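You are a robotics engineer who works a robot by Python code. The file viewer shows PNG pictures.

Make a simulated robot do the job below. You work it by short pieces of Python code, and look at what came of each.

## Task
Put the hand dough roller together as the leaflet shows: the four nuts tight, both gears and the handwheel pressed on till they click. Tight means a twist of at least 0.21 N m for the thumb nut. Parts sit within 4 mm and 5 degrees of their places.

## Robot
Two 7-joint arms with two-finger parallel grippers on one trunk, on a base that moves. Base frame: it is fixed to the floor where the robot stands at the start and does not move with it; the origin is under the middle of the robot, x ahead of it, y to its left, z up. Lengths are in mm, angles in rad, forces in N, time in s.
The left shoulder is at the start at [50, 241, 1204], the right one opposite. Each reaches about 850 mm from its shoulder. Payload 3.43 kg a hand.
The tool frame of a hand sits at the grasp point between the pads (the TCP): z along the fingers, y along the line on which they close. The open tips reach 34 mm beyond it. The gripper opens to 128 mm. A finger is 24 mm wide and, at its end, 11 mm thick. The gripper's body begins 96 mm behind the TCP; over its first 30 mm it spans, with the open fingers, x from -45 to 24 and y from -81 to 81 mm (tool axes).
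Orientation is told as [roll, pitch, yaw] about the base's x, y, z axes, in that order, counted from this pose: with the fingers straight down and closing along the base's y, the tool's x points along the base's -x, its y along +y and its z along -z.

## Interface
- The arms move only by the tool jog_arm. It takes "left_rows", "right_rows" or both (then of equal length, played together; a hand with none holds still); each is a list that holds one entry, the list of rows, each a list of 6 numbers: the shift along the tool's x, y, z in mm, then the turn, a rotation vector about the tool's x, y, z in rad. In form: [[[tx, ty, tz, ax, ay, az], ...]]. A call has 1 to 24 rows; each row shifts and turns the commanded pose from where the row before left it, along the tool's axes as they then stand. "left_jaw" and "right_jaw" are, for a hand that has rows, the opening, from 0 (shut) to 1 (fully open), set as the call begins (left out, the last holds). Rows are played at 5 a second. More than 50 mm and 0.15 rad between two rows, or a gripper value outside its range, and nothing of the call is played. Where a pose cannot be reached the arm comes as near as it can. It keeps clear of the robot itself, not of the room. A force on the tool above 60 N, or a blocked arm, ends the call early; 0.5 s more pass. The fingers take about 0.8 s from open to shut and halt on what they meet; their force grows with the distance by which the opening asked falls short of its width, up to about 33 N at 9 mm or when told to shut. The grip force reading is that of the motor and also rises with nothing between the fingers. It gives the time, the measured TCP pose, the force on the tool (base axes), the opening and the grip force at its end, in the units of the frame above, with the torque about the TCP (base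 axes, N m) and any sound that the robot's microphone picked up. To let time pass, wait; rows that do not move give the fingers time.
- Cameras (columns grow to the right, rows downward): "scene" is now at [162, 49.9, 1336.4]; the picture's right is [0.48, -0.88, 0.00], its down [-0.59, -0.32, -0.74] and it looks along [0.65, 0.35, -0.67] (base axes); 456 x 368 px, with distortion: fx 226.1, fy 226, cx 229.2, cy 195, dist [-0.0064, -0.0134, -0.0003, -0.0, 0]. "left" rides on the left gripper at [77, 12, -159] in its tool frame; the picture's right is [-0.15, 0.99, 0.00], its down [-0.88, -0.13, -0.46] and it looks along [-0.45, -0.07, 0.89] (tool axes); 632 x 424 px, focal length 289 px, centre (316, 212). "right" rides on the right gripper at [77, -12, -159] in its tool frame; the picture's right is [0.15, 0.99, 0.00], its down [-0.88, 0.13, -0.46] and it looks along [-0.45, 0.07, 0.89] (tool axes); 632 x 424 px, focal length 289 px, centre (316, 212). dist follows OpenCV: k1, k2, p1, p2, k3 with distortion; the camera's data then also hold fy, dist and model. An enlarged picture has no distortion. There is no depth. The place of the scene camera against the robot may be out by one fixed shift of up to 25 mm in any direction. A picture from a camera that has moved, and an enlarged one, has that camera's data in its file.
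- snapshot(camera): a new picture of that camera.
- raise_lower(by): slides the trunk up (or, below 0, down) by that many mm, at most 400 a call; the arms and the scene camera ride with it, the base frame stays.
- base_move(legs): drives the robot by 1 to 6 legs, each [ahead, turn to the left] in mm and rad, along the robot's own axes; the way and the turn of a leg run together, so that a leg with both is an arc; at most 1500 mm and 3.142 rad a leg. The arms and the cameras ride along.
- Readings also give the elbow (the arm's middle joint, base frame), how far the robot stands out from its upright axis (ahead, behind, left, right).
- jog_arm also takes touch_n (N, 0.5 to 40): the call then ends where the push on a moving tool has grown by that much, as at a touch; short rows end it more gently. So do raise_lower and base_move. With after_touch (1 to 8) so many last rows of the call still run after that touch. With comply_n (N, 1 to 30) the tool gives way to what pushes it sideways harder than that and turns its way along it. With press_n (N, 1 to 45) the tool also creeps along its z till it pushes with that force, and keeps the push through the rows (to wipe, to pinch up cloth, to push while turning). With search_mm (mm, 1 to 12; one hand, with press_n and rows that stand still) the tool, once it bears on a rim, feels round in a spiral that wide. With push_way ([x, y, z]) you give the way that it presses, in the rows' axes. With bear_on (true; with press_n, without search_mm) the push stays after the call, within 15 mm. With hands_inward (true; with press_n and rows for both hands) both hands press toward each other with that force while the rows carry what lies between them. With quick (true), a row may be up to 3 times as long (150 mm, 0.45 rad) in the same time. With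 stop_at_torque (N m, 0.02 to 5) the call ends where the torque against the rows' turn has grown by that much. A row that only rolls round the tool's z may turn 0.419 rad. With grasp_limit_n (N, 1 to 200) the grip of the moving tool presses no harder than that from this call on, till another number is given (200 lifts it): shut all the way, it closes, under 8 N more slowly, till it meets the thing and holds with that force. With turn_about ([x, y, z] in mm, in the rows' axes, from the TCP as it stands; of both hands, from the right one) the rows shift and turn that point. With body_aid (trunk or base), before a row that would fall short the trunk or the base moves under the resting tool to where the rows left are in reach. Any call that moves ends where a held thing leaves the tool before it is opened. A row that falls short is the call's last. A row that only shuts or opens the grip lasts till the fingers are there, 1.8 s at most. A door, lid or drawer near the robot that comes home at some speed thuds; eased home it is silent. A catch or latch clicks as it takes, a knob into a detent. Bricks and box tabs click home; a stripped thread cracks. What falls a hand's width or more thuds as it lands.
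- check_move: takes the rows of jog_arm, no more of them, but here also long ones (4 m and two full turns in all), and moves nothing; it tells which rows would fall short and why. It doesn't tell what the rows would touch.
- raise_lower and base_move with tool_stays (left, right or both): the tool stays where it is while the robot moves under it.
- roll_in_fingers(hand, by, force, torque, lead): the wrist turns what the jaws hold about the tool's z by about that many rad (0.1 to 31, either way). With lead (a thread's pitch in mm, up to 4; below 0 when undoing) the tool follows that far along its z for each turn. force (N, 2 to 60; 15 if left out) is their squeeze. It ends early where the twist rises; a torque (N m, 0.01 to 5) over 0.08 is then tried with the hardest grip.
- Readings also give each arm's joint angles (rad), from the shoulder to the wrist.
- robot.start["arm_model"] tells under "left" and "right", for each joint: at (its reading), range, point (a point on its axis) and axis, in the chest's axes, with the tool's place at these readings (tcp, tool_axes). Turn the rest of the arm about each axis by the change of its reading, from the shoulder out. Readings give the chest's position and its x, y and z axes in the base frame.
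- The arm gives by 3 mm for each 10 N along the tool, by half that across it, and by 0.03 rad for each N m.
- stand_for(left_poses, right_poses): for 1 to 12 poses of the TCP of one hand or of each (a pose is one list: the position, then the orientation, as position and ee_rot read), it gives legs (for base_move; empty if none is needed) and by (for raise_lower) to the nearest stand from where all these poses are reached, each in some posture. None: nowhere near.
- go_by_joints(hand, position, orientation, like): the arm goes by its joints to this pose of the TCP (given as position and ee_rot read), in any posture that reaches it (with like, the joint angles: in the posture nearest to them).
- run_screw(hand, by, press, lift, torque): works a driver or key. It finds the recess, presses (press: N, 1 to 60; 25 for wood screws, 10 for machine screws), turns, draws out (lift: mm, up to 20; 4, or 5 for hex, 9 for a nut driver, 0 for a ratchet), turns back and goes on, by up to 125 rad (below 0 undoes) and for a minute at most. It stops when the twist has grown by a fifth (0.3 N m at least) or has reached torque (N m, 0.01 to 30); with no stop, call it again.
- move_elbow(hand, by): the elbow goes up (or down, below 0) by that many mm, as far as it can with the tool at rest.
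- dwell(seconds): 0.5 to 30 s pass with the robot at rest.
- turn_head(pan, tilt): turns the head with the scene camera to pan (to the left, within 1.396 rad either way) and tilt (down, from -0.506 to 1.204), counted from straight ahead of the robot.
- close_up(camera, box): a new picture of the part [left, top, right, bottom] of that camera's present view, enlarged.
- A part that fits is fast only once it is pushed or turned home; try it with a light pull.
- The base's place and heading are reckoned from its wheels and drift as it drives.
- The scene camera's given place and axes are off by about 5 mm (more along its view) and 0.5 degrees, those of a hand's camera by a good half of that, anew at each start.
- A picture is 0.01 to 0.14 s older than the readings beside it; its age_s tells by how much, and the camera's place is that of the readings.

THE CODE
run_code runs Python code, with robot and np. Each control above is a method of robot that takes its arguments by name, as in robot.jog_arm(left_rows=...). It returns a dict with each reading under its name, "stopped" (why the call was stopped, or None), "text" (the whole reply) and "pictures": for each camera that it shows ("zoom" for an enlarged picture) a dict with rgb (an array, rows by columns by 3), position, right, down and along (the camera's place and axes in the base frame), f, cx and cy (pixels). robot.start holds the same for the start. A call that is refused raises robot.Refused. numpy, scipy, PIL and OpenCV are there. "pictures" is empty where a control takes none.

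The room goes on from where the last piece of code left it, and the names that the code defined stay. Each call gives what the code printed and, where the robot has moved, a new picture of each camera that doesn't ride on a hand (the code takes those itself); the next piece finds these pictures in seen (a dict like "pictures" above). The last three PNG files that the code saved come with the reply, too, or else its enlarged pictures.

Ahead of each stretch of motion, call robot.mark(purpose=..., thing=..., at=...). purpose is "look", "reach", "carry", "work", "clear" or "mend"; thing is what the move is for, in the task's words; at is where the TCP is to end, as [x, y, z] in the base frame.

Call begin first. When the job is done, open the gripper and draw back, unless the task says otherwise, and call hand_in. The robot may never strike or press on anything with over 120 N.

Request:
begin()

```text
The code runs in /workdir/runs/start0.
clock: 0.0
left_position: [371.9, 288.9, 1201.1]
left_ee_rot: [0.0, 0.001, 0.002]
left_contact_force: [0.3, -0.1, -0.8]
left_moment: [0.04, 0.01, -0.01]
left_width: 128.1
left_grip_force: 0.1
left_joint angles: [-0.333, 2.276, 0.761, 1.845, 2.293, -1.655, 0.695]
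left_elbow: [133.5, 468.2, 1398.9]
right_position: [371.5, 15.6, 1236.0]
right_ee_rot: [0.0, 0.0, 0.0]
right_contact_force: [-0.1, 0.7, -1.3]
right_moment: [-0.01, 0.0, 0.04]
right_width: 127.9
right_grip_force: 0.1
right_joint angles: [2.051, 0.112, -1.283, 1.41, -1.121, 1.95, -1.686]
right_elbow: [322.1, -256.7, 1351.2]
trunk travel left (down, up): [-375.0, 26.0]
robot x, y, heading: [-1.1, 3.1, 0.002]
stands out: [420.0, 280.0, 543.0, 321.0]
chest position: [-0.0, 0.4, 1203.1]
chest axes: [[1.0, 0.0, 0.0], [0.0, 1.0, 0.0], [0.0, 0.0, 1.0]]
head pan, tilt: [0.497, 0.735]
at 0 s; pictures: scene
```

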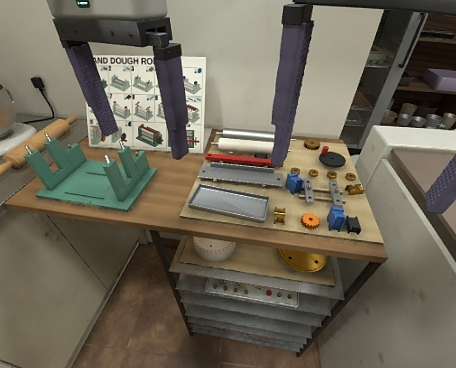

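```python
print(robot.start.keys())
for k,v in robot.start.items():
    if k not in('pictures',): print(k, v)
from PIL import Image
def save(p,name):
    Image.fromarray(np.asarray(p['rgb']).astype('uint8')).save(name)
r=robot.close_up(camera='scene',box=[80,45,215,160])
print(r['text'])
z=r['pictures']['zoom']; print({k:(v if k!='rgb' else v.shape) for k,v in z.items()})
save(z,'a.png')
r=robot.snapshot(camera='left'); save(r['pictures']['left'],'l.png')
r=robot.snapshot(camera='right'); save(r['pictures']['right'],'r.png')
```

```text
dict_keys(['stopped', 'text', 'clock', 'left_position', 'left_ee_rot', 'left_contact_force', 'left_moment', 'left_width', 'left_grip_force', 'left_joint angles', 'left_elbow', 'right_position', 'right_ee_rot', 'right_contact_force', 'right_moment', 'right_width', 'right_grip_force', 'right_joint angles', 'right_elbow', 'trunk travel left (down, up)', 'robot x, y, heading', 'stands out', 'chest position', 'chest axes', 'head pan, tilt', 'pictures', 'arm_model'])
stopped None
text clock: 0.0
left_position: [371.9, 288.9, 1201.1]
left_ee_rot: [0.0, 0.001, 0.002]
left_contact_force: [0.3, -0.1, -0.8]
left_moment: [0.04, 0.01, -0.01]
left_width: 128.1
left_grip_force: 0.1
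left_joint angles: [-0.333, 2.276, 0.761, 1.845, 2.293, -1.655, 0.695]
left_elbow: [133.5, 468.2, 1398.9]
right_position: [371.5, 15.6, 1236.0]
right_ee_rot: [0.0, 0.0, 0.0]
right_contact_force: [-0.1, 0.7, -1.3]
right_moment: [-0.01, 0.0, 0.04]
right_width: 127.9
right_grip_force: 0.1
right_joint angles: [2.051, 0.112, -1.283, 1.41, -1.121, 1.95, -1.686]
right_elbow: [322.1, -256.7, 1351.2]
trunk travel left (down, up): [-375.0, 26.0]
robot x, y, heading: [-1.1, 3.1, 0.002]
stands out: [420.0, 280.0, 543.0, 321.0]
chest position: [-0.0, 0.4, 1203.1]
chest axes: [[1.0, 0.0, 0.0], [0.0, 1.0, 0.0], [0.0, 0.0, 1.0]]
head pan, tilt: [0.497, 0.735]
clock 0.0
left_position [371.9, 288.9, 1201.1]
left_ee_rot [0.0, 0.001, 0.002]
left_contact_force [0.3, -0.1, -0.8]
left_moment [0.04, 0.01, -0.01]
left_width 128.1
left_grip_force 0.1
left_joint angles [-0.333, 2.276, 0.761, 1.845, 2.293, -1.655, 0.695]
left_elbow [133.5, 468.2, 1398.9]
right_position [371.5, 15.6, 1236.0]
right_ee_rot [0.0, 0.0, 0.0]
right_contact_force [-0.1, 0.7, -1.3]
right_moment [-0.01, 0.0, 0.04]
right_width 127.9
right_grip_force 0.1
right_joint angles [2.051, 0.112, -1.283, 1.41, -1.121, 1.95, -1.686]
right_elbow [322.1, -256.7, 1351.2]
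trunk travel left (down, up) [-375.0, 26.0]
robot x, y, heading [-1.1, 3.1, 0.002]
stands out [420.0, 280.0, 543.0, 321.0]
chest position [-0.0, 0.4, 1203.1]
chest axes [[1.0, 0.0, 0.0], [0.0, 1.0, 0.0], [0.0, 0.0, 1.0]]
head pan, tilt [0.497, 0.735]
arm_model {'left': {'at': [-0.33336, 2.27521, 0.76131, 1.84499, 2.29406, -1.65475, 0.69377], 'range': [[-1.15192, 2.96706], [-0.40143, 2.56563], [-2.56563, 2.56563], [0.03491, 2.51327], [-2.86234, 2.86234], [-2.00713, 2.00713], [-3.00197, 3.00197]], 'point': [[50.0, 176.8, 0.0], [50.0, 241.2, 0.0], [69.7, 312.0, 56.9], [132.8, 468.4, 194.9], [215.1, 419.6, 216.2], [371.6, 289.8, 233.4], [371.6, 289.8, 178.4]], 'axis': [[0.0, -1.0, 0.0], [0.9449, 0.0, -0.3272], [-0.2119, -0.762, -0.6119], [0.4713, 0.4688, -0.747], [-0.7668, 0.6363, -0.0845], [-0.6386, -0.7695, 0.0], [-0.0005, 0.0005, 1.0]], 'slides': [False, False, False, False, False, False, False], 'tcp': [371.7, 289.7, -2.6], 'tool_axes': [[-1.0, -0.0012, -0.0005], [-0.0012, 1.0, -0.0005], [0.0005, -0.0005, -1.0]]}, 'right': {'at': [2.05024, 0.11188, -1.28299, 1.40953, -1.1205, 1.95006, -1.68564], 'range': [[-1.15192, 2.96706], [-0.40143, 2.56563], [-2.56563, 2.56563], [0.03491, 2.51327], [-2.86234, 2.86234], [-2.00713, 2.00713], [-3.00197, 3.00197]], 'point': [[50.0, -176.7, 0.0], [50.0, -241.1, 0.0], [132.0, -251.5, 42.6], [322.6, -256.7, 148.1], [350.3, -173.4, 191.8], [372.0, 14.8, 267.5], [371.9, 14.9, 212.5]], 'axis': [[0.0, -1.0, 0.0], [0.4613, 0.0, -0.8873], [0.8817, -0.1116, 0.4584], [-0.4704, -0.2821, 0.8361], [0.1061, 0.9226, 0.3709], [-0.9935, 0.1142, 0.0001], [0.0, 0.0008, -1.0]], 'slides': [False, False, False, False, False, False, False], 'tcp': [371.9, 15.0, 31.5], 'tool_axes': [[-1.0, -0.0005, 0.0], [-0.0005, 1.0, 0.0008], [0.0, 0.0008, -1.0]]}}
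3.17 times; it has an f, cx and cy of its own
{'position': array([ 162. ,   49.9, 1336.4]), 'right': array([ 0.4765, -0.8792,  0.    ]), 'down': array([-0.5897, -0.3196, -0.7417]), 'along': array([ 0.6521,  0.3534, -0.6707]), 'f': 716.8, 'cx': 490.8, 'cy': 483.5, 'age_s': 0.109, 'rgb': (373, 456, 3)}
at 0 s; pictures: a.png, l.png, r.png
```

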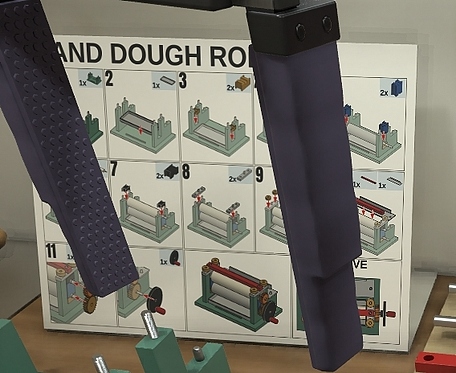

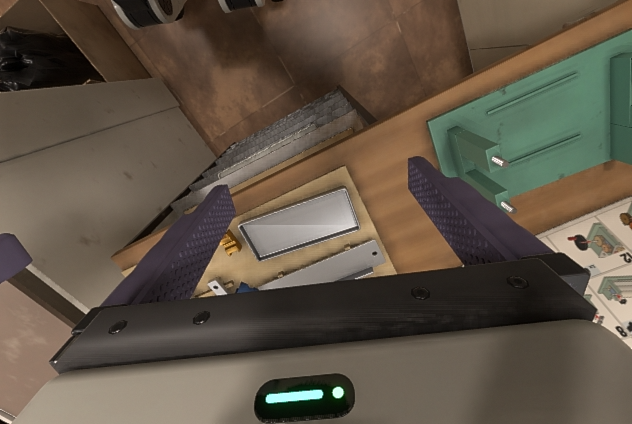

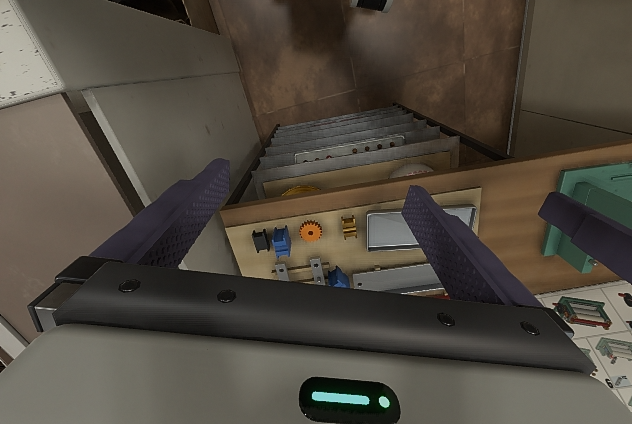

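```python
def cu(box,name,cam='scene',scale=2):
    r=robot.close_up(camera=cam,box=box); z=r['pictures']['zoom']
    im=Image.fromarray(np.asarray(z['rgb']).astype('uint8'))
    im=im.resize((im.width*scale,im.height*scale),Image.LANCZOS); im.save(name); return z
z1=cu([270,130,385,245],'a.png')
z2=cu([180,120,300,230],'b.png')
z3=cu([15,120,165,220],'c.png')
```

```text
at 0 s; pictures: a.png, b.png, c.png
```

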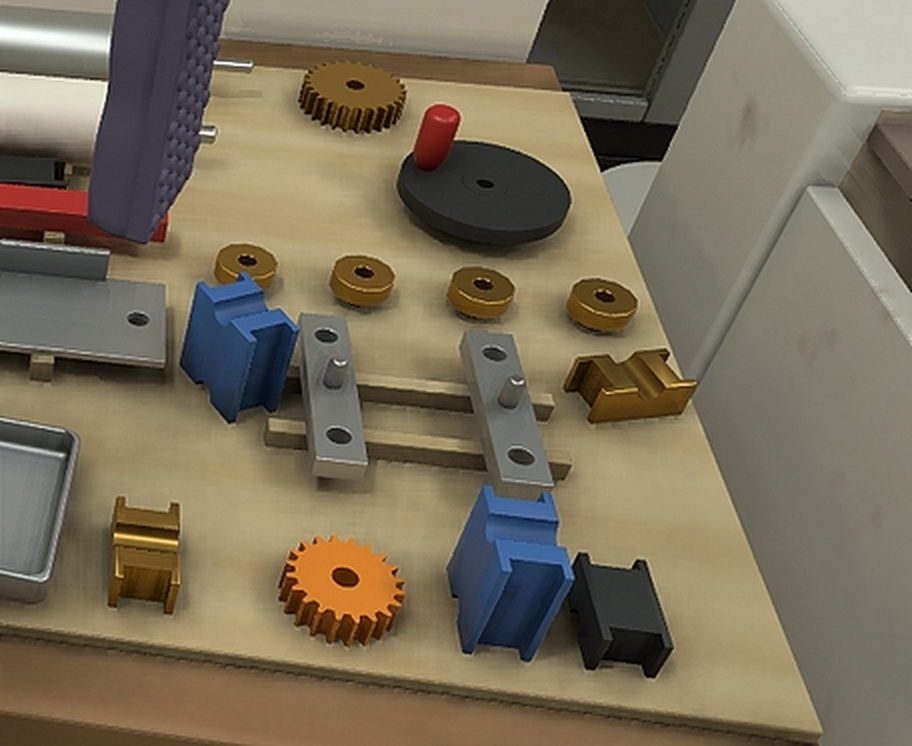

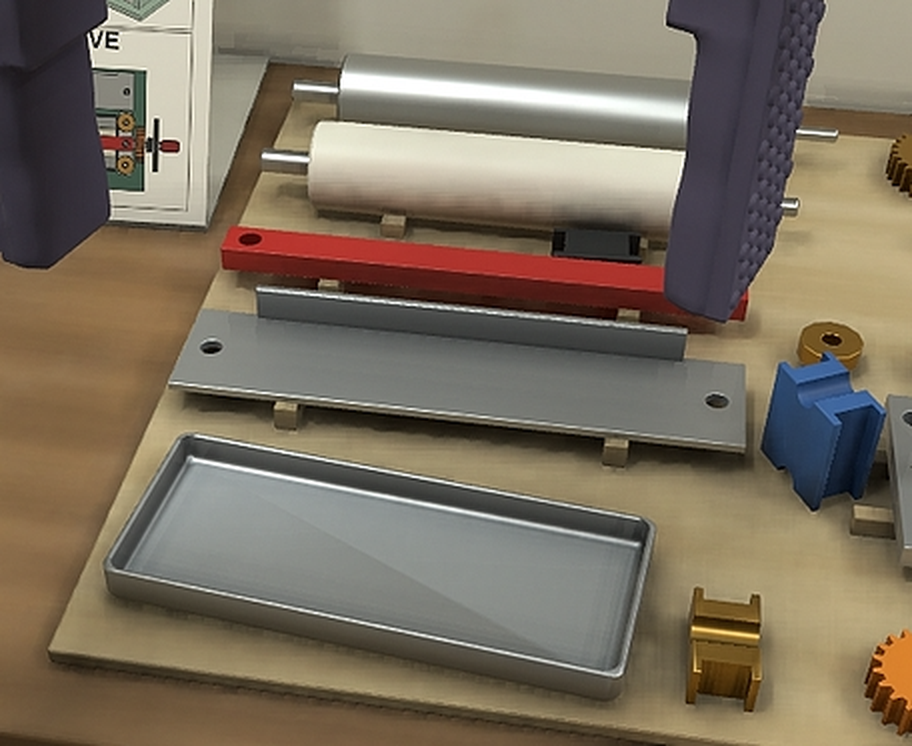

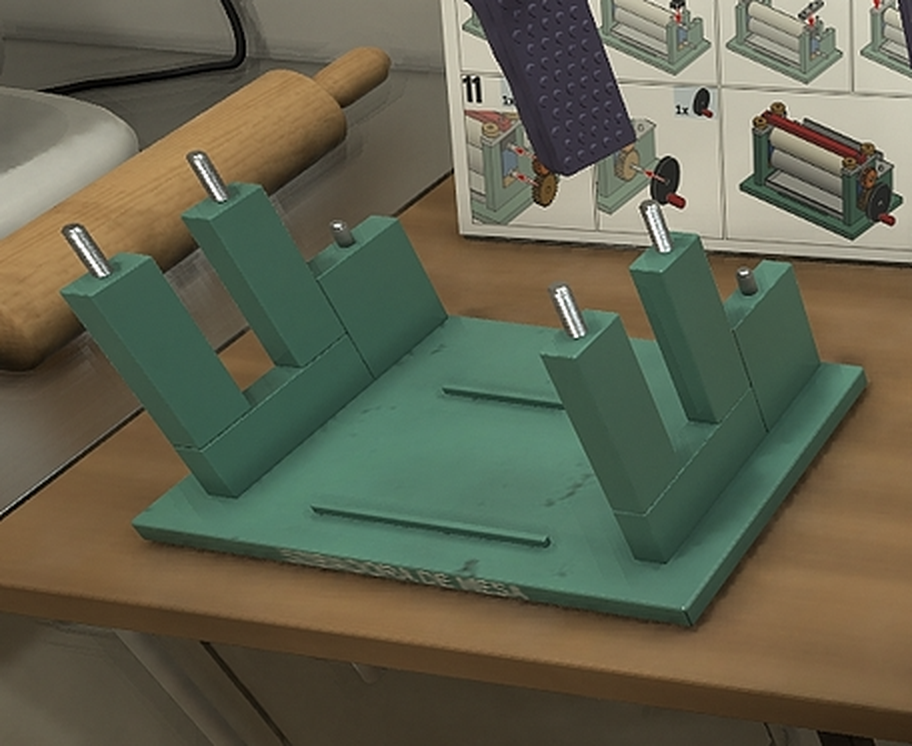

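```python
z1=cu([105,60,170,110],'a.png')
z2=cu([105,95,170,150],'b.png')
z3=cu([160,60,215,155],'c.png')
```

```text
at 0 s; pictures: a.png, b.png, c.png
```

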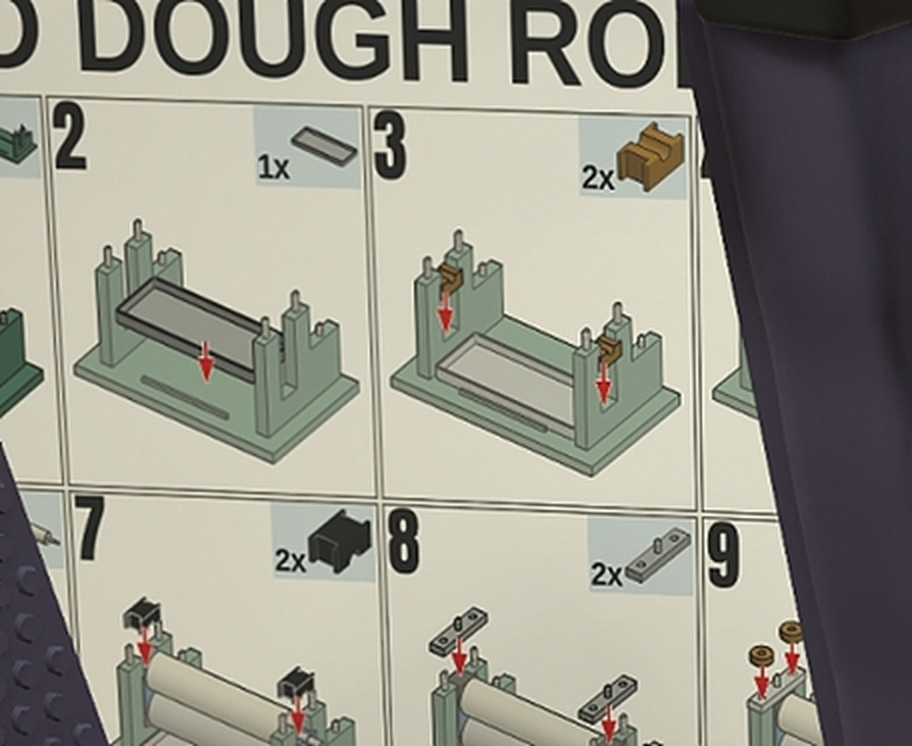

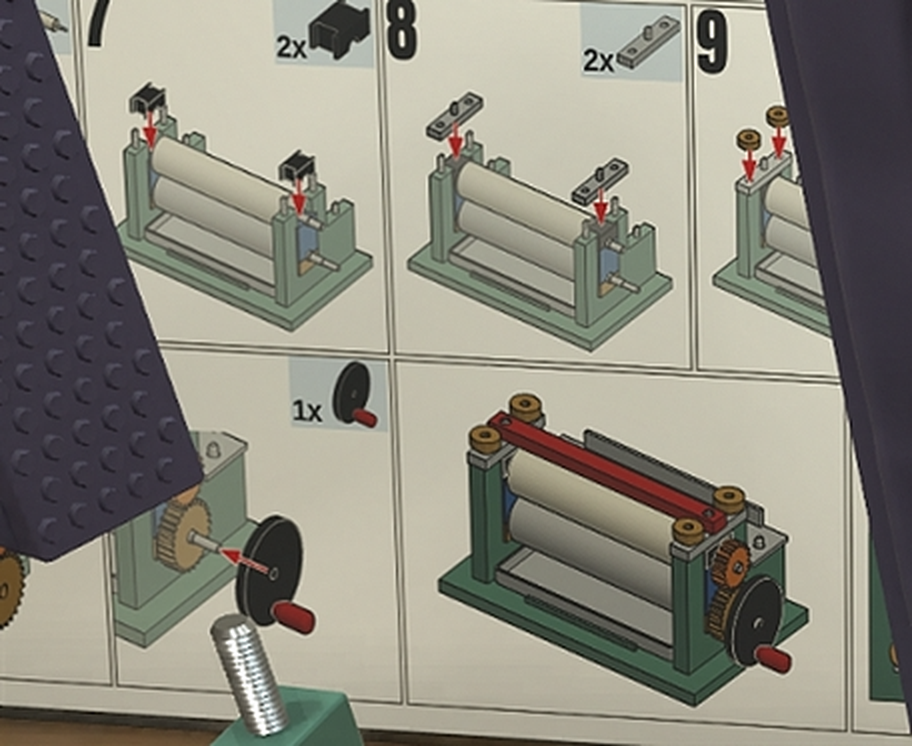

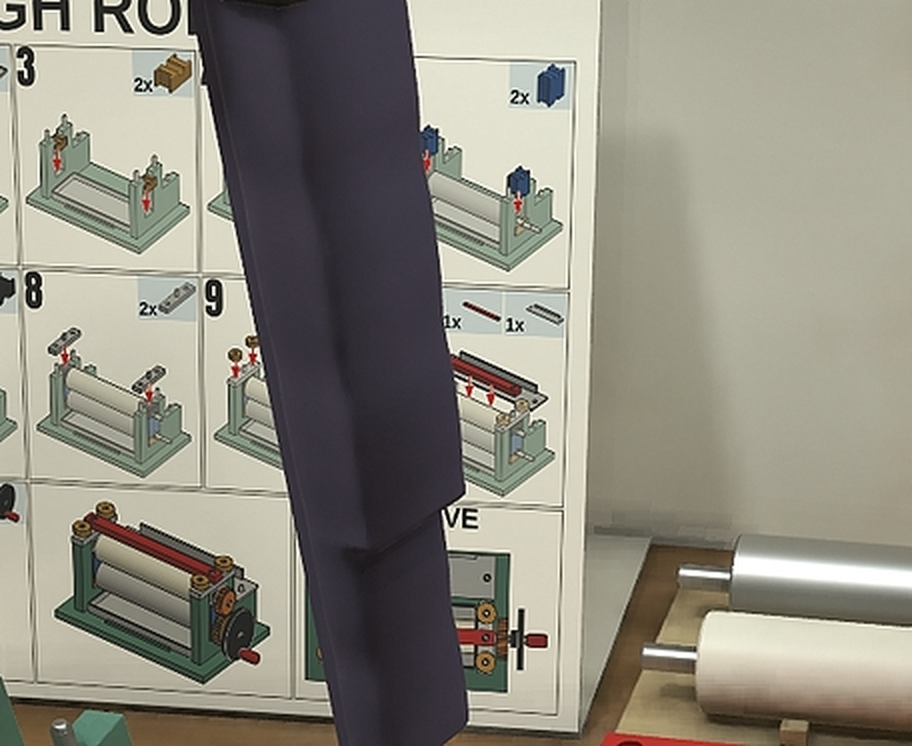

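```python
from scipy.spatial.transform import Rotation as Rot
import cv2
def ray(p,u,v):
    if 'dist' in p and p['dist'] is not None:
        K=np.array([[p['f'],0,p['cx']],[0,p.get('fy',p['f']),p['cy']],[0,0,1.]])
        x,y=cv2.undistortPoints(np.array([[[u,v]]],float),K,np.array(p['dist'],float))[0,0]
    else:
        x=(u-p['cx'])/p['f']; y=(v-p['cy'])/p['f']
    d=np.array(p['right'])*x+np.array(p['down'])*y+np.array(p['along'])
    return np.array(p['position'],float), d/np.linalg.norm(d)
def onz(p,u,v,z):
    o,d=ray(p,u,v); return o+d*(z-o[2])/d[2]
def tri(obs):
    A=np.zeros((3,3));b=np.zeros(3);R=[ray(*o) for o in obs]
    for o,d in R:
        M=np.eye(3)-np.outer(d,d);A+=M;b+=M@o
    x=np.linalg.solve(A,b)
    return x,[round(float(np.linalg.norm(np.cross(x-o,d))),1) for o,d in R]
def proj(p,X):
    q=np.asarray(X,float)-np.array(p['position'])
    w=q@np.array(p['along'])
    return np.stack([p['cx']+p['f']*(q@np.array(p['right']))/w, p['cy']+p['f']*(q@np.array(p['down']))/w],-1)
np.set_printoptions(precision=1,suppress=True,linewidth=160)
def cu(box,name,cam='scene',scale=2):
    r=robot.close_up(camera=cam,box=[int(b) for b in box]); z=dict(r['pictures']['zoom'])
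    im=Image.fromarray(np.asarray(z['rgb']).astype('uint8'))
    if scale!=1:
        im=im.resize((int(im.width*scale),int(im.height*scale)),Image.LANCZOS)
        z['rgb']=np.array(im); z['f']*=scale; z['cx']=(z['cx']+.5)*scale-.5; z['cy']=(z['cy']+.5)*scale-.5
    if name: im.save(name)
    return z
S0=robot.snapshot(camera='scene')['pictures']['scene']
print({k:v for k,v in S0.items() if k!='rgb'})
L0=cu([400,10,632,230],'a.png','left',1.5)
R0=cu([210,170,490,300],'b.png','right',1.5)
L1=cu([200,150,420,300],'c.png','left',1.5)
Sa=cu([270,130,385,245],None); Sb=cu([180,120,300,230],None); Sc=cu([15,120,165,220],None)
```

```text
{'position': array([ 162. ,   49.9, 1336.4]), 'right': array([ 0.5, -0.9,  0. ]), 'down': array([-0.6, -0.3, -0.7]), 'along': array([ 0.7,  0.4, -0.7]), 'f': 226.1, 'cx': 229.2, 'cy': 195.0, 'fy': 226.0, 'dist': array([-0., -0., -0., -0.,  0.]), 'model': 'radial', 'age_s': 0.109}
at 0 s; pictures: a.png, b.png, c.png
```

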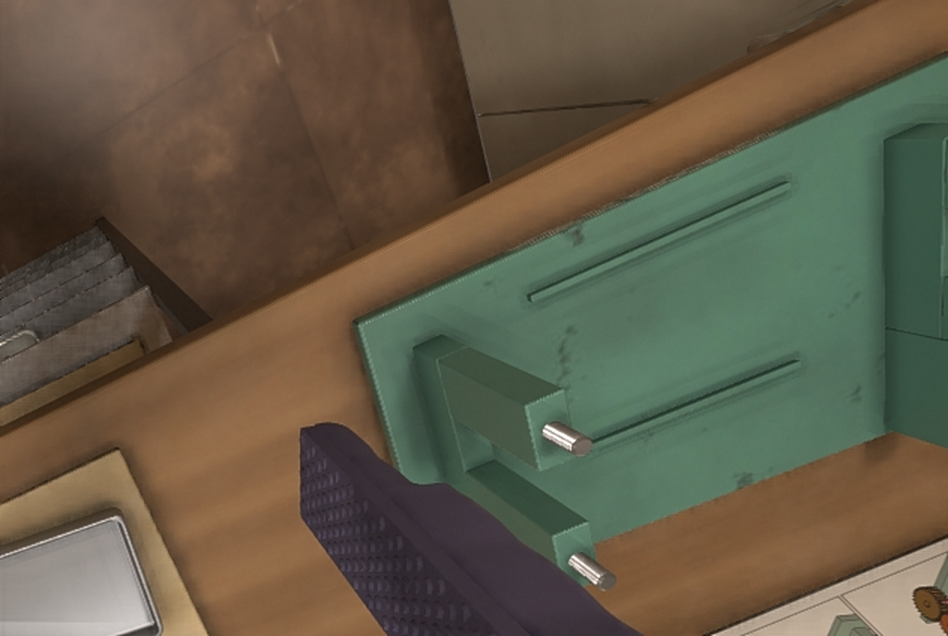

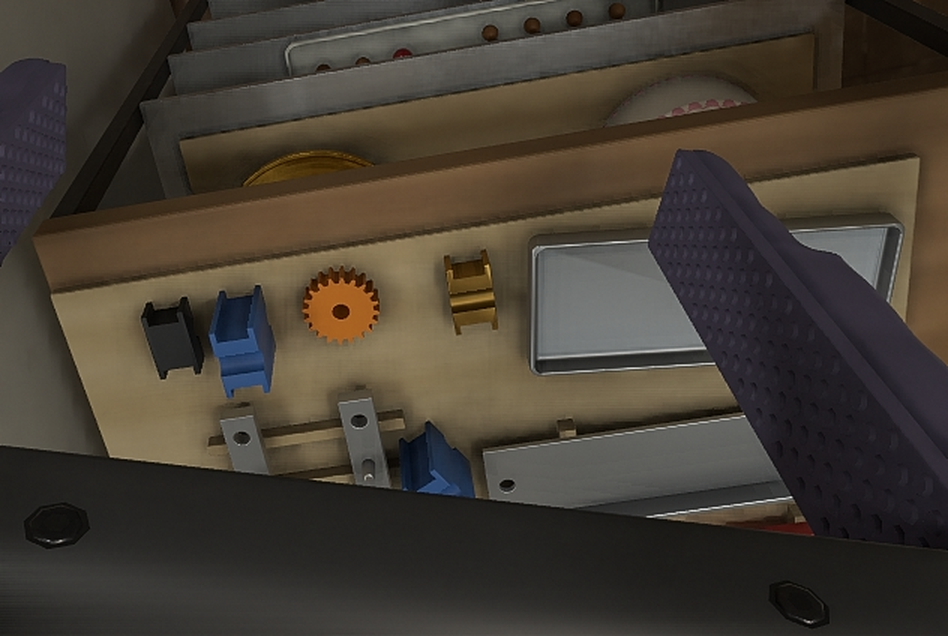

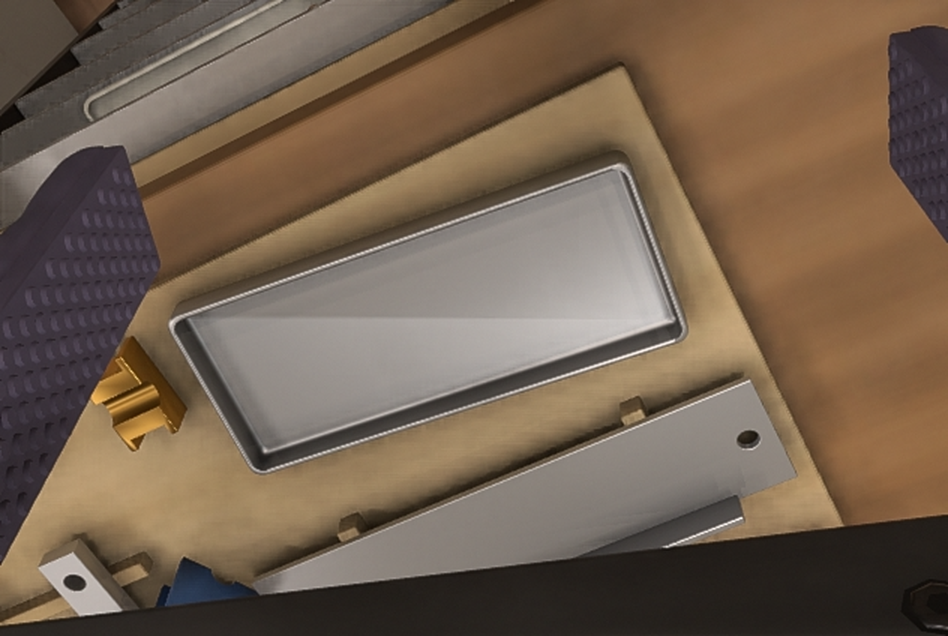

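```python
def T(n,obs):
    x,e=tri(obs); print(n,x,e); return x
T('mat FL LR',[(L1,622,64),(R0,918,157)])
T('mat FL S+L',[(L1,622,64),(Sb,50,652)])
T('mat FL S+R',[(R0,918,157),(Sb,50,652)])
T('mat FR',[(R0,52,295),(Sa,820,738)])
T('gear hole',[(R0,341,312),(Sa,345,576)])
T('cap hole LR',[(R0,359,421),(L1,74,582)])
T('cap hole SR',[(R0,359,421),(Sa,338,435)])
T('cap hole SL',[(L1,74,582),(Sa,338,435)])
T('plate hole R',[(R0,507,485),(Sb,716,400)])
T('plate hole L',[(L1,748,438),(Sb,211,347)])
T('stud',[(L0,583,445),(Sc,558,289)])
T('stud2',[(L0,607,580),(Sc,649,204)])
T('frame FR top',[(L0,359,322),(Sc,692,609)])
for n,p,u,v in [('FL',Sc,133,521),('FR',Sc,692,609),('BR',Sc,866,368)]: print(n,onz(p,u,v,910))
```

```text
mat FL LR [444.6 327.  911. ] [1.0, 1.0]
mat FL S+L [431.6 327.  936.8] [3.5, 3.5]
mat FL S+R [450.  343.9 900.1] [7.8, 7.8]
mat FR [ 606.5 -124.3  900.5] [6.1, 6.1]
gear hole [582.   43.8 920.4] [7.4, 7.4]
cap hole LR [643.6  56.2 932.2] [1.2, 1.2]
cap hole SR [650.2  64.6 928.4] [7.9, 7.9]
cap hole SL [622.   70.5 955.4] [0.9, 0.9]
plate hole R [688.4 163.7 925.3] [8.6, 8.6]
plate hole L [584.5 358.7 960.2] [2.1, 2.1]
stud [ 406.9  482.4 1073.9] [5.1, 5.1]
stud2 [ 461.1  495.3 1079. ] [4.1, 4.1]
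frame FR top [384.2 447.8 942.6] [3.0, 3.0]
FL [314.5 761.9 910. ]
FR [399.6 482.  910. ]
BR [577.3 539.6 910. ]
at 0 s; pictures: none, as the robot has not moved
```

```python
from scipy.optimize import least_squares
pts0={'matFL':[(L1,622,64),(R0,918,157),(Sb,50,652)],
'matFR':[(R0,52,295),(Sa,820,738)],
'gear':[(R0,341,312),(Sa,345,576)],
'cap':[(R0,359,421),(L1,74,582),(Sa,338,435)],
'cap2':[(R0,242,437),(Sa,520,457)],
'plR':[(R0,507,485),(Sb,716,400)],
'plL':[(L1,748,438),(Sb,211,347)],
'stud':[(L0,583,445),(Sc,558,289)],
'stud2':[(L0,607,580),(Sc,649,204)],
'frFR':[(L0,359,322),(Sc,692,609)],
'plc':[(L1,750,380),(Sb,169,384)],
'plc2':[(R0,483,449),(Sb,746,446)],
'ridge':[(L0,531,300),(Sc,549,540)],
'ridge2':[(L0,789,187),(Sc,313,507)]}
def shifted(p,s,w=np.zeros(3)):
    q=dict(p); q['position']=np.array(p['position'])+s
    R=Rot.from_rotvec(w).as_matrix()
    for k in('right','down','along'): q[k]=R@np.array(p[k])
    return q
isS=lambda p: any(p is s for s in (Sa,Sb,Sc))
def res(x):
    out=[]
    for n,obs in pts0.items():
        o=[(shifted(p,x[:3],x[3:6]) if isS(p) else p,u,v) for p,u,v in obs]
        X,_=tri(o)
        for p,u,v in o:
            oo,d=ray(p,u,v); out+=list(np.cross(X-oo,d))
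    return np.r_[out,x[3:6]/0.009,x[:3]/20]
s=least_squares(res,np.zeros(6)); print(s.x[:3],s.x[3:]*1000,np.std(s.fun))
sx=s.x
for n,obs in pts0.items():
    T(n,[(shifted(p,sx[:3],sx[3:6]) if isS(p) else p,u,v) for p,u,v in obs])
```

```text
[  4.4 -12.3  -4.7] [-3.1  4.8 -2.7] 0.38324236499641884
matFL [444.7 327.2 910.4] [0.9, 1.2, 0.4]
matFR [ 607.8 -132.   896.1] [0.5, 0.5]
gear [579.9  36.3 920.5] [0.1, 0.1]
cap [643.4  56.4 932.1] [1.4, 1.1, 0.6]
cap2 [671.2 -10.5 926.6] [0.0, 0.0]
plR [685.7 155.1 925.2] [0.4, 0.4]
plL [609.2 362.  930.4] [0.3, 0.3]
stud [ 420.5  494.7 1051.5] [0.5, 0.5]
stud2 [ 480.4  511.2 1054.2] [0.0, 0.0]
frFR [394.3 455.  916.2] [1.6, 1.6]
plc [580.9 364.9 928.5] [0.1, 0.1]
plc2 [656.4 133.1 930.2] [0.1, 0.1]
ridge [393.5 539.1 921.1] [0.1, 0.1]
ridge2 [358.2 655.2 919.8] [0.6, 0.6]
at 0 s; pictures: none, as the robot has not moved
```

```python
Sa_,Sb_,Sc_=[shifted(p,sx[:3],sx[3:6]) for p in (Sa,Sb,Sc)]
S0_=shifted(S0,sx[:3],sx[3:6])
th=np.arctan2(607.8-444.7,327.2+132); print('heading',th)
a=onz(S0_,5,205,903); b=onz(S0_,386,257,903); print('edge',a,b,np.arctan2(b[0]-a[0],a[1]-b[1]))
n_=np.array([np.cos(th),np.sin(th)]); t_=np.array([-np.sin(th),np.cos(th)])
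def nt(X): return np.array([X[:2]@n_,X[:2]@t_,X[2]])
print(nt(a),nt(b))
P={}
for n,p,u,v,z in [('gearB',Sa_,354,86,920),('wheel',Sa_,485,183,925),('nut1',Sa_,246,260,922),('nut2',Sa_,364,272,922),('nut3',Sa_,483,285,922),('nut4',Sa_,604,296,922),
 ('blue1',Sa_,245,305,955),('blue2',Sa_,520,530,955),('brass1',Sa_,146,538,925),('brass2',Sa_,635,378,925),('black1',Sa_,620,595,925),('gearO',Sa_,345,576,920),('cap1',Sa_,336,380,928),('cap2',Sa_,510,400,928),
 ('black2',Sb_,597,240,925),('steelL',Sb_,293,90,940),('steelR',Sb_,838,135,940),('whiteL',Sb_,263,157,940),('whiteR',Sb_,800,206,940),('redL',Sb_,250,239,932),('plL',Sb_,211,347,928),('plR',Sb_,716,400,928),
 ('trayFL',Sb_,103,570,925),('trayFR',Sb_,622,682,925),('trayBR',Sb_,657,520,925),('trayBL',Sb_,182,432,925),
 ('frFL',Sc_,133,521,917),('frFR',Sc_,692,609,917),('frBR',Sc_,866,368,917),('sFL',Sc_,72,230,1052),('sBL',Sc_,196,156,1052),('sFR',Sc_,558,289,1052),('sBR',Sc_,649,204,1052),('leafL',Sc_,460,238,903),('leafR',Sb_,205,226,903),('matBL',Sb_,295,75,908),('matBR',Sa_,570,92,908)]:
    P[n]=onz(p,u,v,z); print(n,P[n],nt(P[n]))
```

```text
heading 0.3412846436916399
edge [252.7 779.3 903. ] [ 564.9 -135.5  903. ] 0.32890857739979734
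[499.  649.8 903. ] [ 487.  -316.7  903. ]
gearB [950.6 119.3 920. ] [ 935.7 -205.7  920. ]
wheel [874.5  37.1 925. ] [ 836.5 -257.7  925. ]
nut1 [756.9 125.5 922. ] [ 755.3 -135.   922. ]
nut2 [773.9  73.9 922. ] [ 754.  -189.4  922. ]
nut3 [790.   22.8 922. ] [ 752.1 -243.   922. ]
nut4 [807.8 -27.9 922. ] [ 751.9 -296.7  922. ]
blue1 [677.7 109.7 955. ] [ 675.4 -123.4  955. ]
blue2 [596.6 -13.2 955. ] [ 557.7 -212.1  955. ]
brass1 [558.7 107.7 925. ] [562.6 -85.5 925. ]
brass2 [747.9 -46.2 925. ] [ 689.3 -293.9  925. ]
black1 [614.  -54.8 925. ] [ 560.2 -257.1  925. ]
gearO [580.4  36.3 920. ] [ 559.1 -160.1  920. ]
cap1 [681.9  66.1 928. ] [ 664.7 -165.9  928. ]
cap2 [703.6  -1.1 928. ] [ 662.6 -236.5  928. ]
black2 [778.6 248.4 925. ] [816.9 -26.5 925. ]
steelL [816.5 442.9 940. ] [917.6 144.1 940. ]
steelR [908.2 168.9 940. ] [ 912.4 -144.9  940. ]
whiteL [747.4 419.4 940. ] [844.7 145.1 940. ]
whiteR [830.9 165.5 940. ] [ 838.4 -122.1  940. ]
redL [689.8 391.8 932. ] [781.1 138.3 932. ]
plL [612.2 364.  928. ] [698.7 138.1 928. ]
plR [682.3 154.6 928. ] [694.7 -82.7 928. ]
trayFL [477.5 325.1 925. ] [558.7 146.5 925. ]
trayFR [518.4 131.7 925. ] [532.5 -49.4 925. ]
trayBR [603.  150.7 925. ] [618.7 -59.8 925. ]
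trayBL [559.8 344.5 925. ] [642.9 137.3 925. ]
frFL [313.6 723.7 917. ] [537.7 577.  917. ]
frFR [395.3 453.6 917. ] [524.3 295.1 917. ]
frBR [566.3 507.7 917. ] [703.6 288.8 917. ]
sFL [ 355.7  705.7 1052. ] [ 571.4  545.9 1052. ]
sBL [ 417.8  725.7 1052. ] [ 636.6  544.  1052. ]
sFR [ 419.6  494.  1052. ] [ 560.7  325.1 1052. ]
sBR [ 482.9  514.9 1052. ] [ 627.4  323.6 1052. ]
leafL [565.6 839.1 903. ] [813.8 601.4 903. ]
leafR [727.2 444.7 903. ] [834.1 175.7 903. ]
matBL [886.4 484.6 908. ] [997.5 160.  908. ]
matBR [1025.6   10.8  908. ] [ 970.  -333.1  908. ]
at 0 s; pictures: none, as the robot has not moved
```

```python
La=cu([0,0,400,268],'a.png','left',1.5)
Ra=cu([200,0,600,268],'b.png','right',1.5)
Sd=cu([0,180,456,368],'c.png','scene',2)
def W(n,t,z): return [float(n*n_[0]+t*t_[0]),float(n*n_[1]+t*t_[1]),float(z)]
r=robot.stand_for(right_poses=[W(936,-206,945)+[0,0,th],W(752,-297,945)+[0,0,th],W(637,545,1080)+[0,0,th],W(560,325,1080)+[0,0,th]])
print(r['text'])
r=robot.stand_for(right_poses=[W(836,-258,945)+[0,0,th],W(752,-297,945)+[0,0,th],W(637,545,1080)+[0,0,th],W(560,325,1080)+[0,0,th]])
print(r['text'])
```

```text
legs: [[0.0, 0.785], [212.1, 0.0], [0.0, 0.785]]
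by: 0.0
legs: [[0.0, 0.785], [212.1, 0.0], [0.0, 0.785]]
by: 0.0
at 0 s; pictures: scene, a.png, b.png, c.png
```

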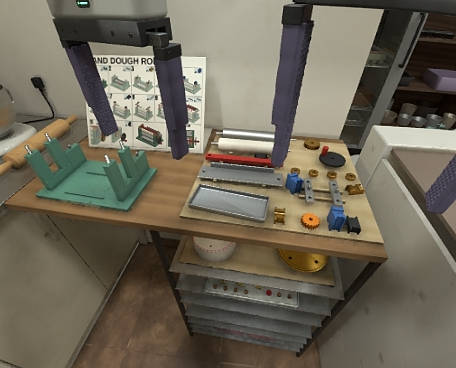

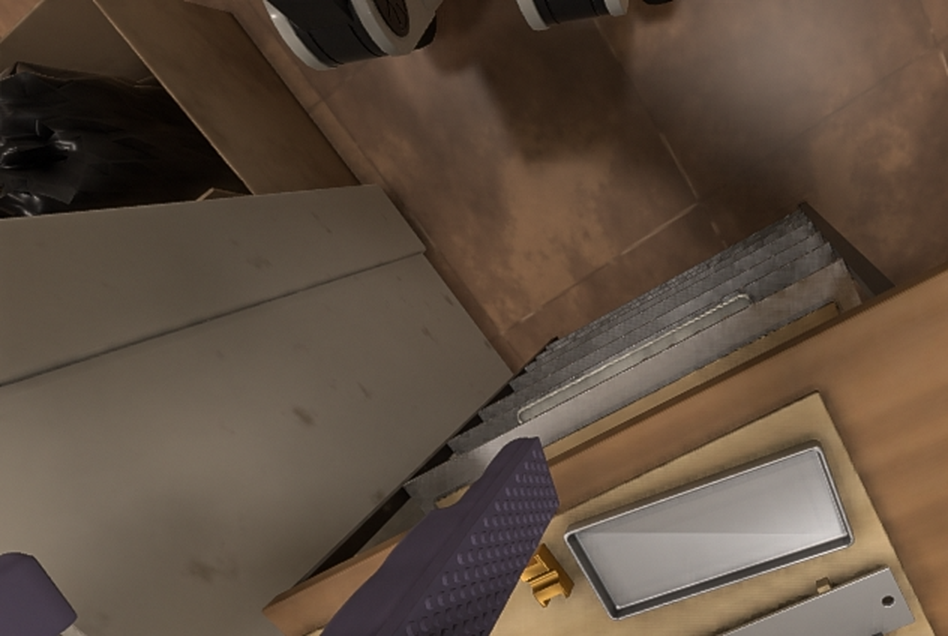

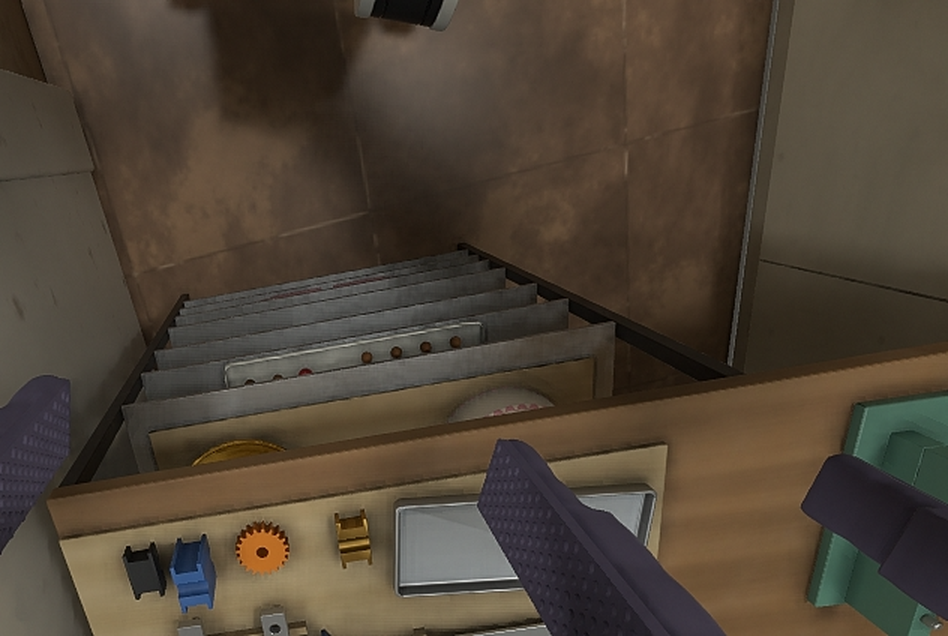

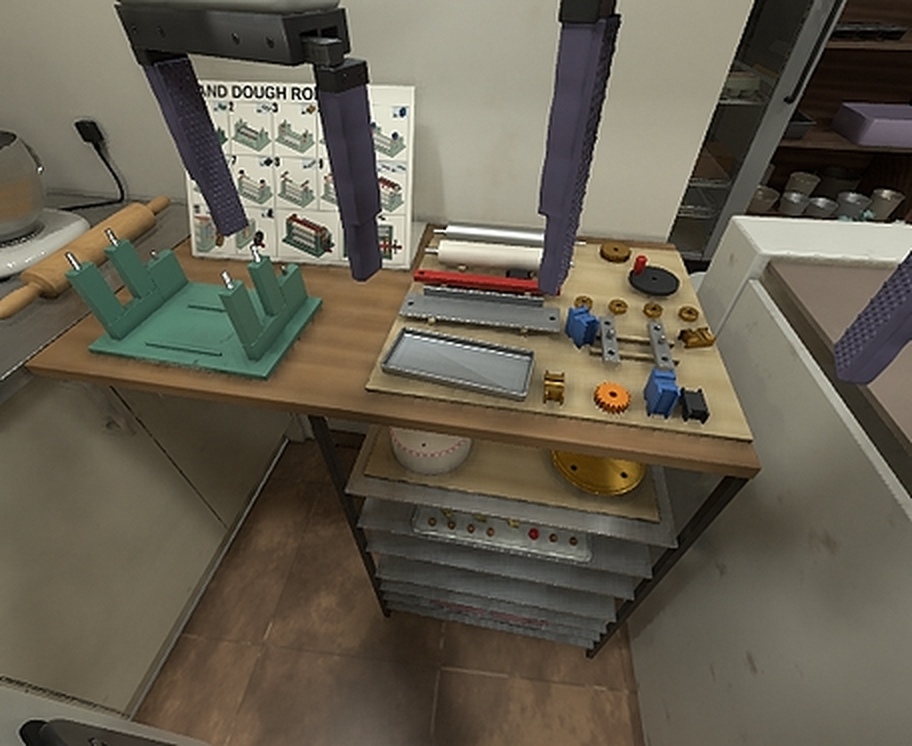

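```python
Sd_=shifted(Sd,sx[:3],sx[3:6])
for n,p,u,v,z in [('wheelR',La,350,68,70),('wheelL',La,570,25,70),('wheelL_R',Ra,400,28,70),('legL',Ra,462,245,0),('legR',Ra,184,297,0),('legL S',Sd_,386,615,0),('legR S',Sd_,588,657,0),
 ('cabL1',Ra,770,20,0),('cabL2',Ra,730,360,0),('cabL S',Sd_,130,720,0),('cabL S2',Sd_,285,440,0),('cabR',La,430,250,0),('cabR2',La,250,5,0),('cabR S',Sd_,635,680,0),('counterL',Sd_,0,375,900),('counterL2',Sd_,180,240,900),('chestR',Sd_,733,218,900),('chestR2',Sd_,910,515,900)]:
    X=onz(p,u,v,z); print(n,X,nt(X))
print(tri([(La,570,25),(Ra,400,28)]))
```

```text
wheelR [  83.6 -309.8   70. ] [ -24.9 -319.9   70. ]
wheelL [79.4 52.2 70. ] [92.3 22.6 70. ]
wheelL_R [ 89.2 177.9  70. ] [143.5 137.8  70. ]
legL [397.9 383.8   0. ] [503.4 228.5   0. ]
legR [ 572.9 -135.     0. ] [ 494.7 -319.     0. ]
legL S [398.1 389.6  -0. ] [505.5 233.9  -0. ]
legR S [ 567.  -125.3    0. ] [ 492.4 -307.9    0. ]
cabL1 [-24.2 800.2   0. ] [245.1 762.2   0. ]
cabL2 [534.1 992.9   0. ] [835.6 756.9   0. ]
cabL S [-68.8 795.    0. ] [201.2 772.2   0. ]
cabL S2 [ 692.  1059.7    0. ] [1006.7  767.     0. ]
cabR [ 369.  -312.9    0. ] [ 243.  -418.3    0. ]
cabR2 [ -33.9 -468.2    0. ] [-188.6 -429.9    0. ]
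cabR S [ 575.8 -242.     0. ] [ 461.6 -420.7    0. ]
counterL [228.  801.2 900. ] [483.  678.7 900. ]
counterL2 [600.4 927.7 900. ] [876.3 673.3 900. ]
chestR [1256.9  -75.3  900. ] [1159.2 -491.6  900. ]
chestR2 [ 578.4 -278.8  900. ] [ 451.7 -456.3  900. ]
(array([146.3, 127. , 456.6]), [2.7, 2.7])
at 0 s; pictures: none, as the robot has not moved
```

```python
AM=robot.start['arm_model']
def fk(h,q,all=False):
    m=AM[h]; R=np.eye(3); p=np.zeros(3); ax=[];pt=[]
    for i in range(7):
        a=np.array(m['axis'][i]);a=a/np.linalg.norm(a); c=np.array(m['point'][i])
        ax.append(R@a); pt.append(R@c+p)
        Ri=Rot.from_rotvec(a*(q[i]-m['at'][i])).as_matrix()
        p=R@(c-Ri@c)+p; R=R@Ri
    X=R@np.array(m['tcp'])+p; Rt=R@np.array(m['tool_axes']).T
    if all: return X,Rt,np.array(ax),np.array(pt)
    return X,Rt
R00=np.diag([-1.,1,-1])
def RM(rpy): return Rot.from_euler('xyz',rpy).as_matrix()@R00
def RPY(R): return Rot.from_matrix(R@R00.T).as_euler('xyz')
def ik(h,X,R,q0,it=80):
    rg=np.array(AM[h]['range']); q=np.array(q0,float); mid=rg.mean(1); hw=(rg[:,1]-rg[:,0])/2
    for k in range(it):
        x,r,ax,pt=fk(h,q,True)
        e=np.r_[(X-x)/300,Rot.from_matrix(R@r.T).as_rotvec()]
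        J=np.vstack([np.cross(ax,x-pt).T/300,ax.T])
        Jp=J.T@np.linalg.inv(J@J.T+1e-3*np.eye(6))
        g=-((q-mid)/hw)**5*0.3*(k<it-15)
        dq=Jp@e+(np.eye(7)-Jp@J)@g
        dq*=min(1,0.3/np.abs(dq).max())
        q=np.clip(q+dq,rg[:,0],rg[:,1])
    x,r=fk(h,q)
    return q,np.linalg.norm(X-x),np.linalg.norm(Rot.from_matrix(R@r.T).as_rotvec()),np.min(np.minimum(q-rg[:,0],rg[:,1]-q))
def Rz(a): return Rot.from_rotvec([0,0,a]).as_matrix()
def Ry(a): return Rot.from_rotvec([0,a,0]).as_matrix()
def Rx(a): return Rot.from_rotvec([a,0,0]).as_matrix()
D=lambda y: Rz(y)@R00
Hz=np.array([[0,0,1.],[1,0,0],[0,1,0]]).T  # x up, y=+n, z=+t
print(np.linalg.det(Hz))
poses={'gearB':((936,-206,942),D(0)),'wheel':((836,-258,942),D(0)),'nut4':((752,-297,942),D(0)),'steel':((915,0,950),D(np.pi/2)),'tray':((590,45,942),D(np.pi/2)),'black1':((560,-257,942),D(0)),
'LT':((604,545,1000),D(0)),'LTh':((604,545,1120),D(0)),'RT':((594,325,1000),D(0)),'nutBL':((637,545,1080),D(0)),'mid':((600,435,950),D(np.pi/2)),'midh':((600,435,1120),D(np.pi/2)),'gearon':((594,270,975),Hz),'gearon2':((594,180,1020),Hz)}
q0=AM['right']['at']
for (n0,t0,h) in [(250,120,0),(250,200,.3),(250,250,.52),(230,250,.7),(250,200,.52),(270,220,.4)]:
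    print((n0,t0,h))
    s=''
    for k,(X,R) in poses.items():
        Xc=Rz(-h)@(np.array(X)-[n0,t0,1203]); q,e,er,mg=ik('right',Xc,Rz(-h)@R,q0)
        s+=f' {k}:{e:.0f}/{mg:.2f}/{q[3]:.1f}'
    print(s)
```

```text
1.0
(250, 120, 0)
 gearB:30/0.07/0.4 wheel:0/0.12/1.0 nut4:0/0.22/1.4 steel:11/0.00/0.2 tray:0/0.00/2.1 black1:0/0.25/2.3 LT:377/0.00/0.4 LTh:442/0.00/0.0 RT:14/0.00/1.1 nutBL:390/0.00/0.2 mid:223/0.00/0.6 midh:248/0.00/0.4 gearon:0/0.68/1.8 gearon2:0/0.47/2.0
(250, 200, 0.3)
 gearB:0/0.00/0.5 wheel:0/0.00/1.2 nut4:0/0.00/1.5 steel:0/0.00/1.1 tray:0/0.00/2.5 black1:0/0.09/2.2 LT:115/0.00/0.6 LTh:169/0.00/0.3 RT:0/0.59/1.8 nutBL:184/0.00/0.2 mid:0/0.06/1.3 midh:0/0.00/1.2 gearon:0/0.36/2.2 gearon2:0/0.24/2.3
(250, 250, 0.52)
 gearB:0/0.00/0.7 wheel:0/0.00/1.2 nut4:0/0.00/1.4 steel:0/0.00/1.3 tray:76/0.00/2.5 black1:26/0.00/2.0 LT:0/0.34/1.3 LTh:0/0.30/1.1 RT:0/0.33/2.2 nutBL:0/0.34/1.1 mid:0/0.30/1.8 midh:0/0.22/1.7 gearon:0/0.00/2.3 gearon2:0/0.21/2.3
(230, 250, 0.7)
 gearB:0/0.00/0.6 wheel:0/0.00/1.1 nut4:0/0.00/1.3 steel:0/0.00/1.4 tray:84/0.00/2.5 black1:93/0.00/2.0 LT:0/0.54/1.4 LTh:0/0.41/1.3 RT:0/0.21/2.3 nutBL:0/0.44/1.3 mid:0/0.36/1.9 midh:0/0.29/1.8 gearon:15/0.00/2.3 gearon2:0/0.24/2.3
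(250, 200, 0.52)
 gearB:0/0.00/0.9 wheel:0/0.00/1.3 nut4:0/0.00/1.6 steel:0/0.00/1.3 tray:57/0.00/2.5 black1:23/0.00/2.2 LT:0/0.15/0.9 LTh:0/0.09/0.7 RT:0/0.50/2.0 nutBL:0/0.11/0.7 mid:0/0.24/1.6 midh:0/0.17/1.4 gearon:0/0.23/2.3 gearon2:0/0.13/2.4
(270, 220, 0.4)
 gearB:0/0.00/0.9 wheel:0/0.00/1.3 nut4:0/0.00/1.5 steel:0/0.00/1.3 tray:49/0.00/2.5 black1:0/0.00/2.2 LT:0/0.04/0.9 LTh:8/0.00/0.7 RT:0/0.50/2.0 nutBL:0/0.00/0.7 mid:0/0.23/1.6 midh:0/0.15/1.4 gearon:0/0.24/2.3 gearon2:0/0.15/2.4
at 0 s; pictures: none, as the robot has not moved
```

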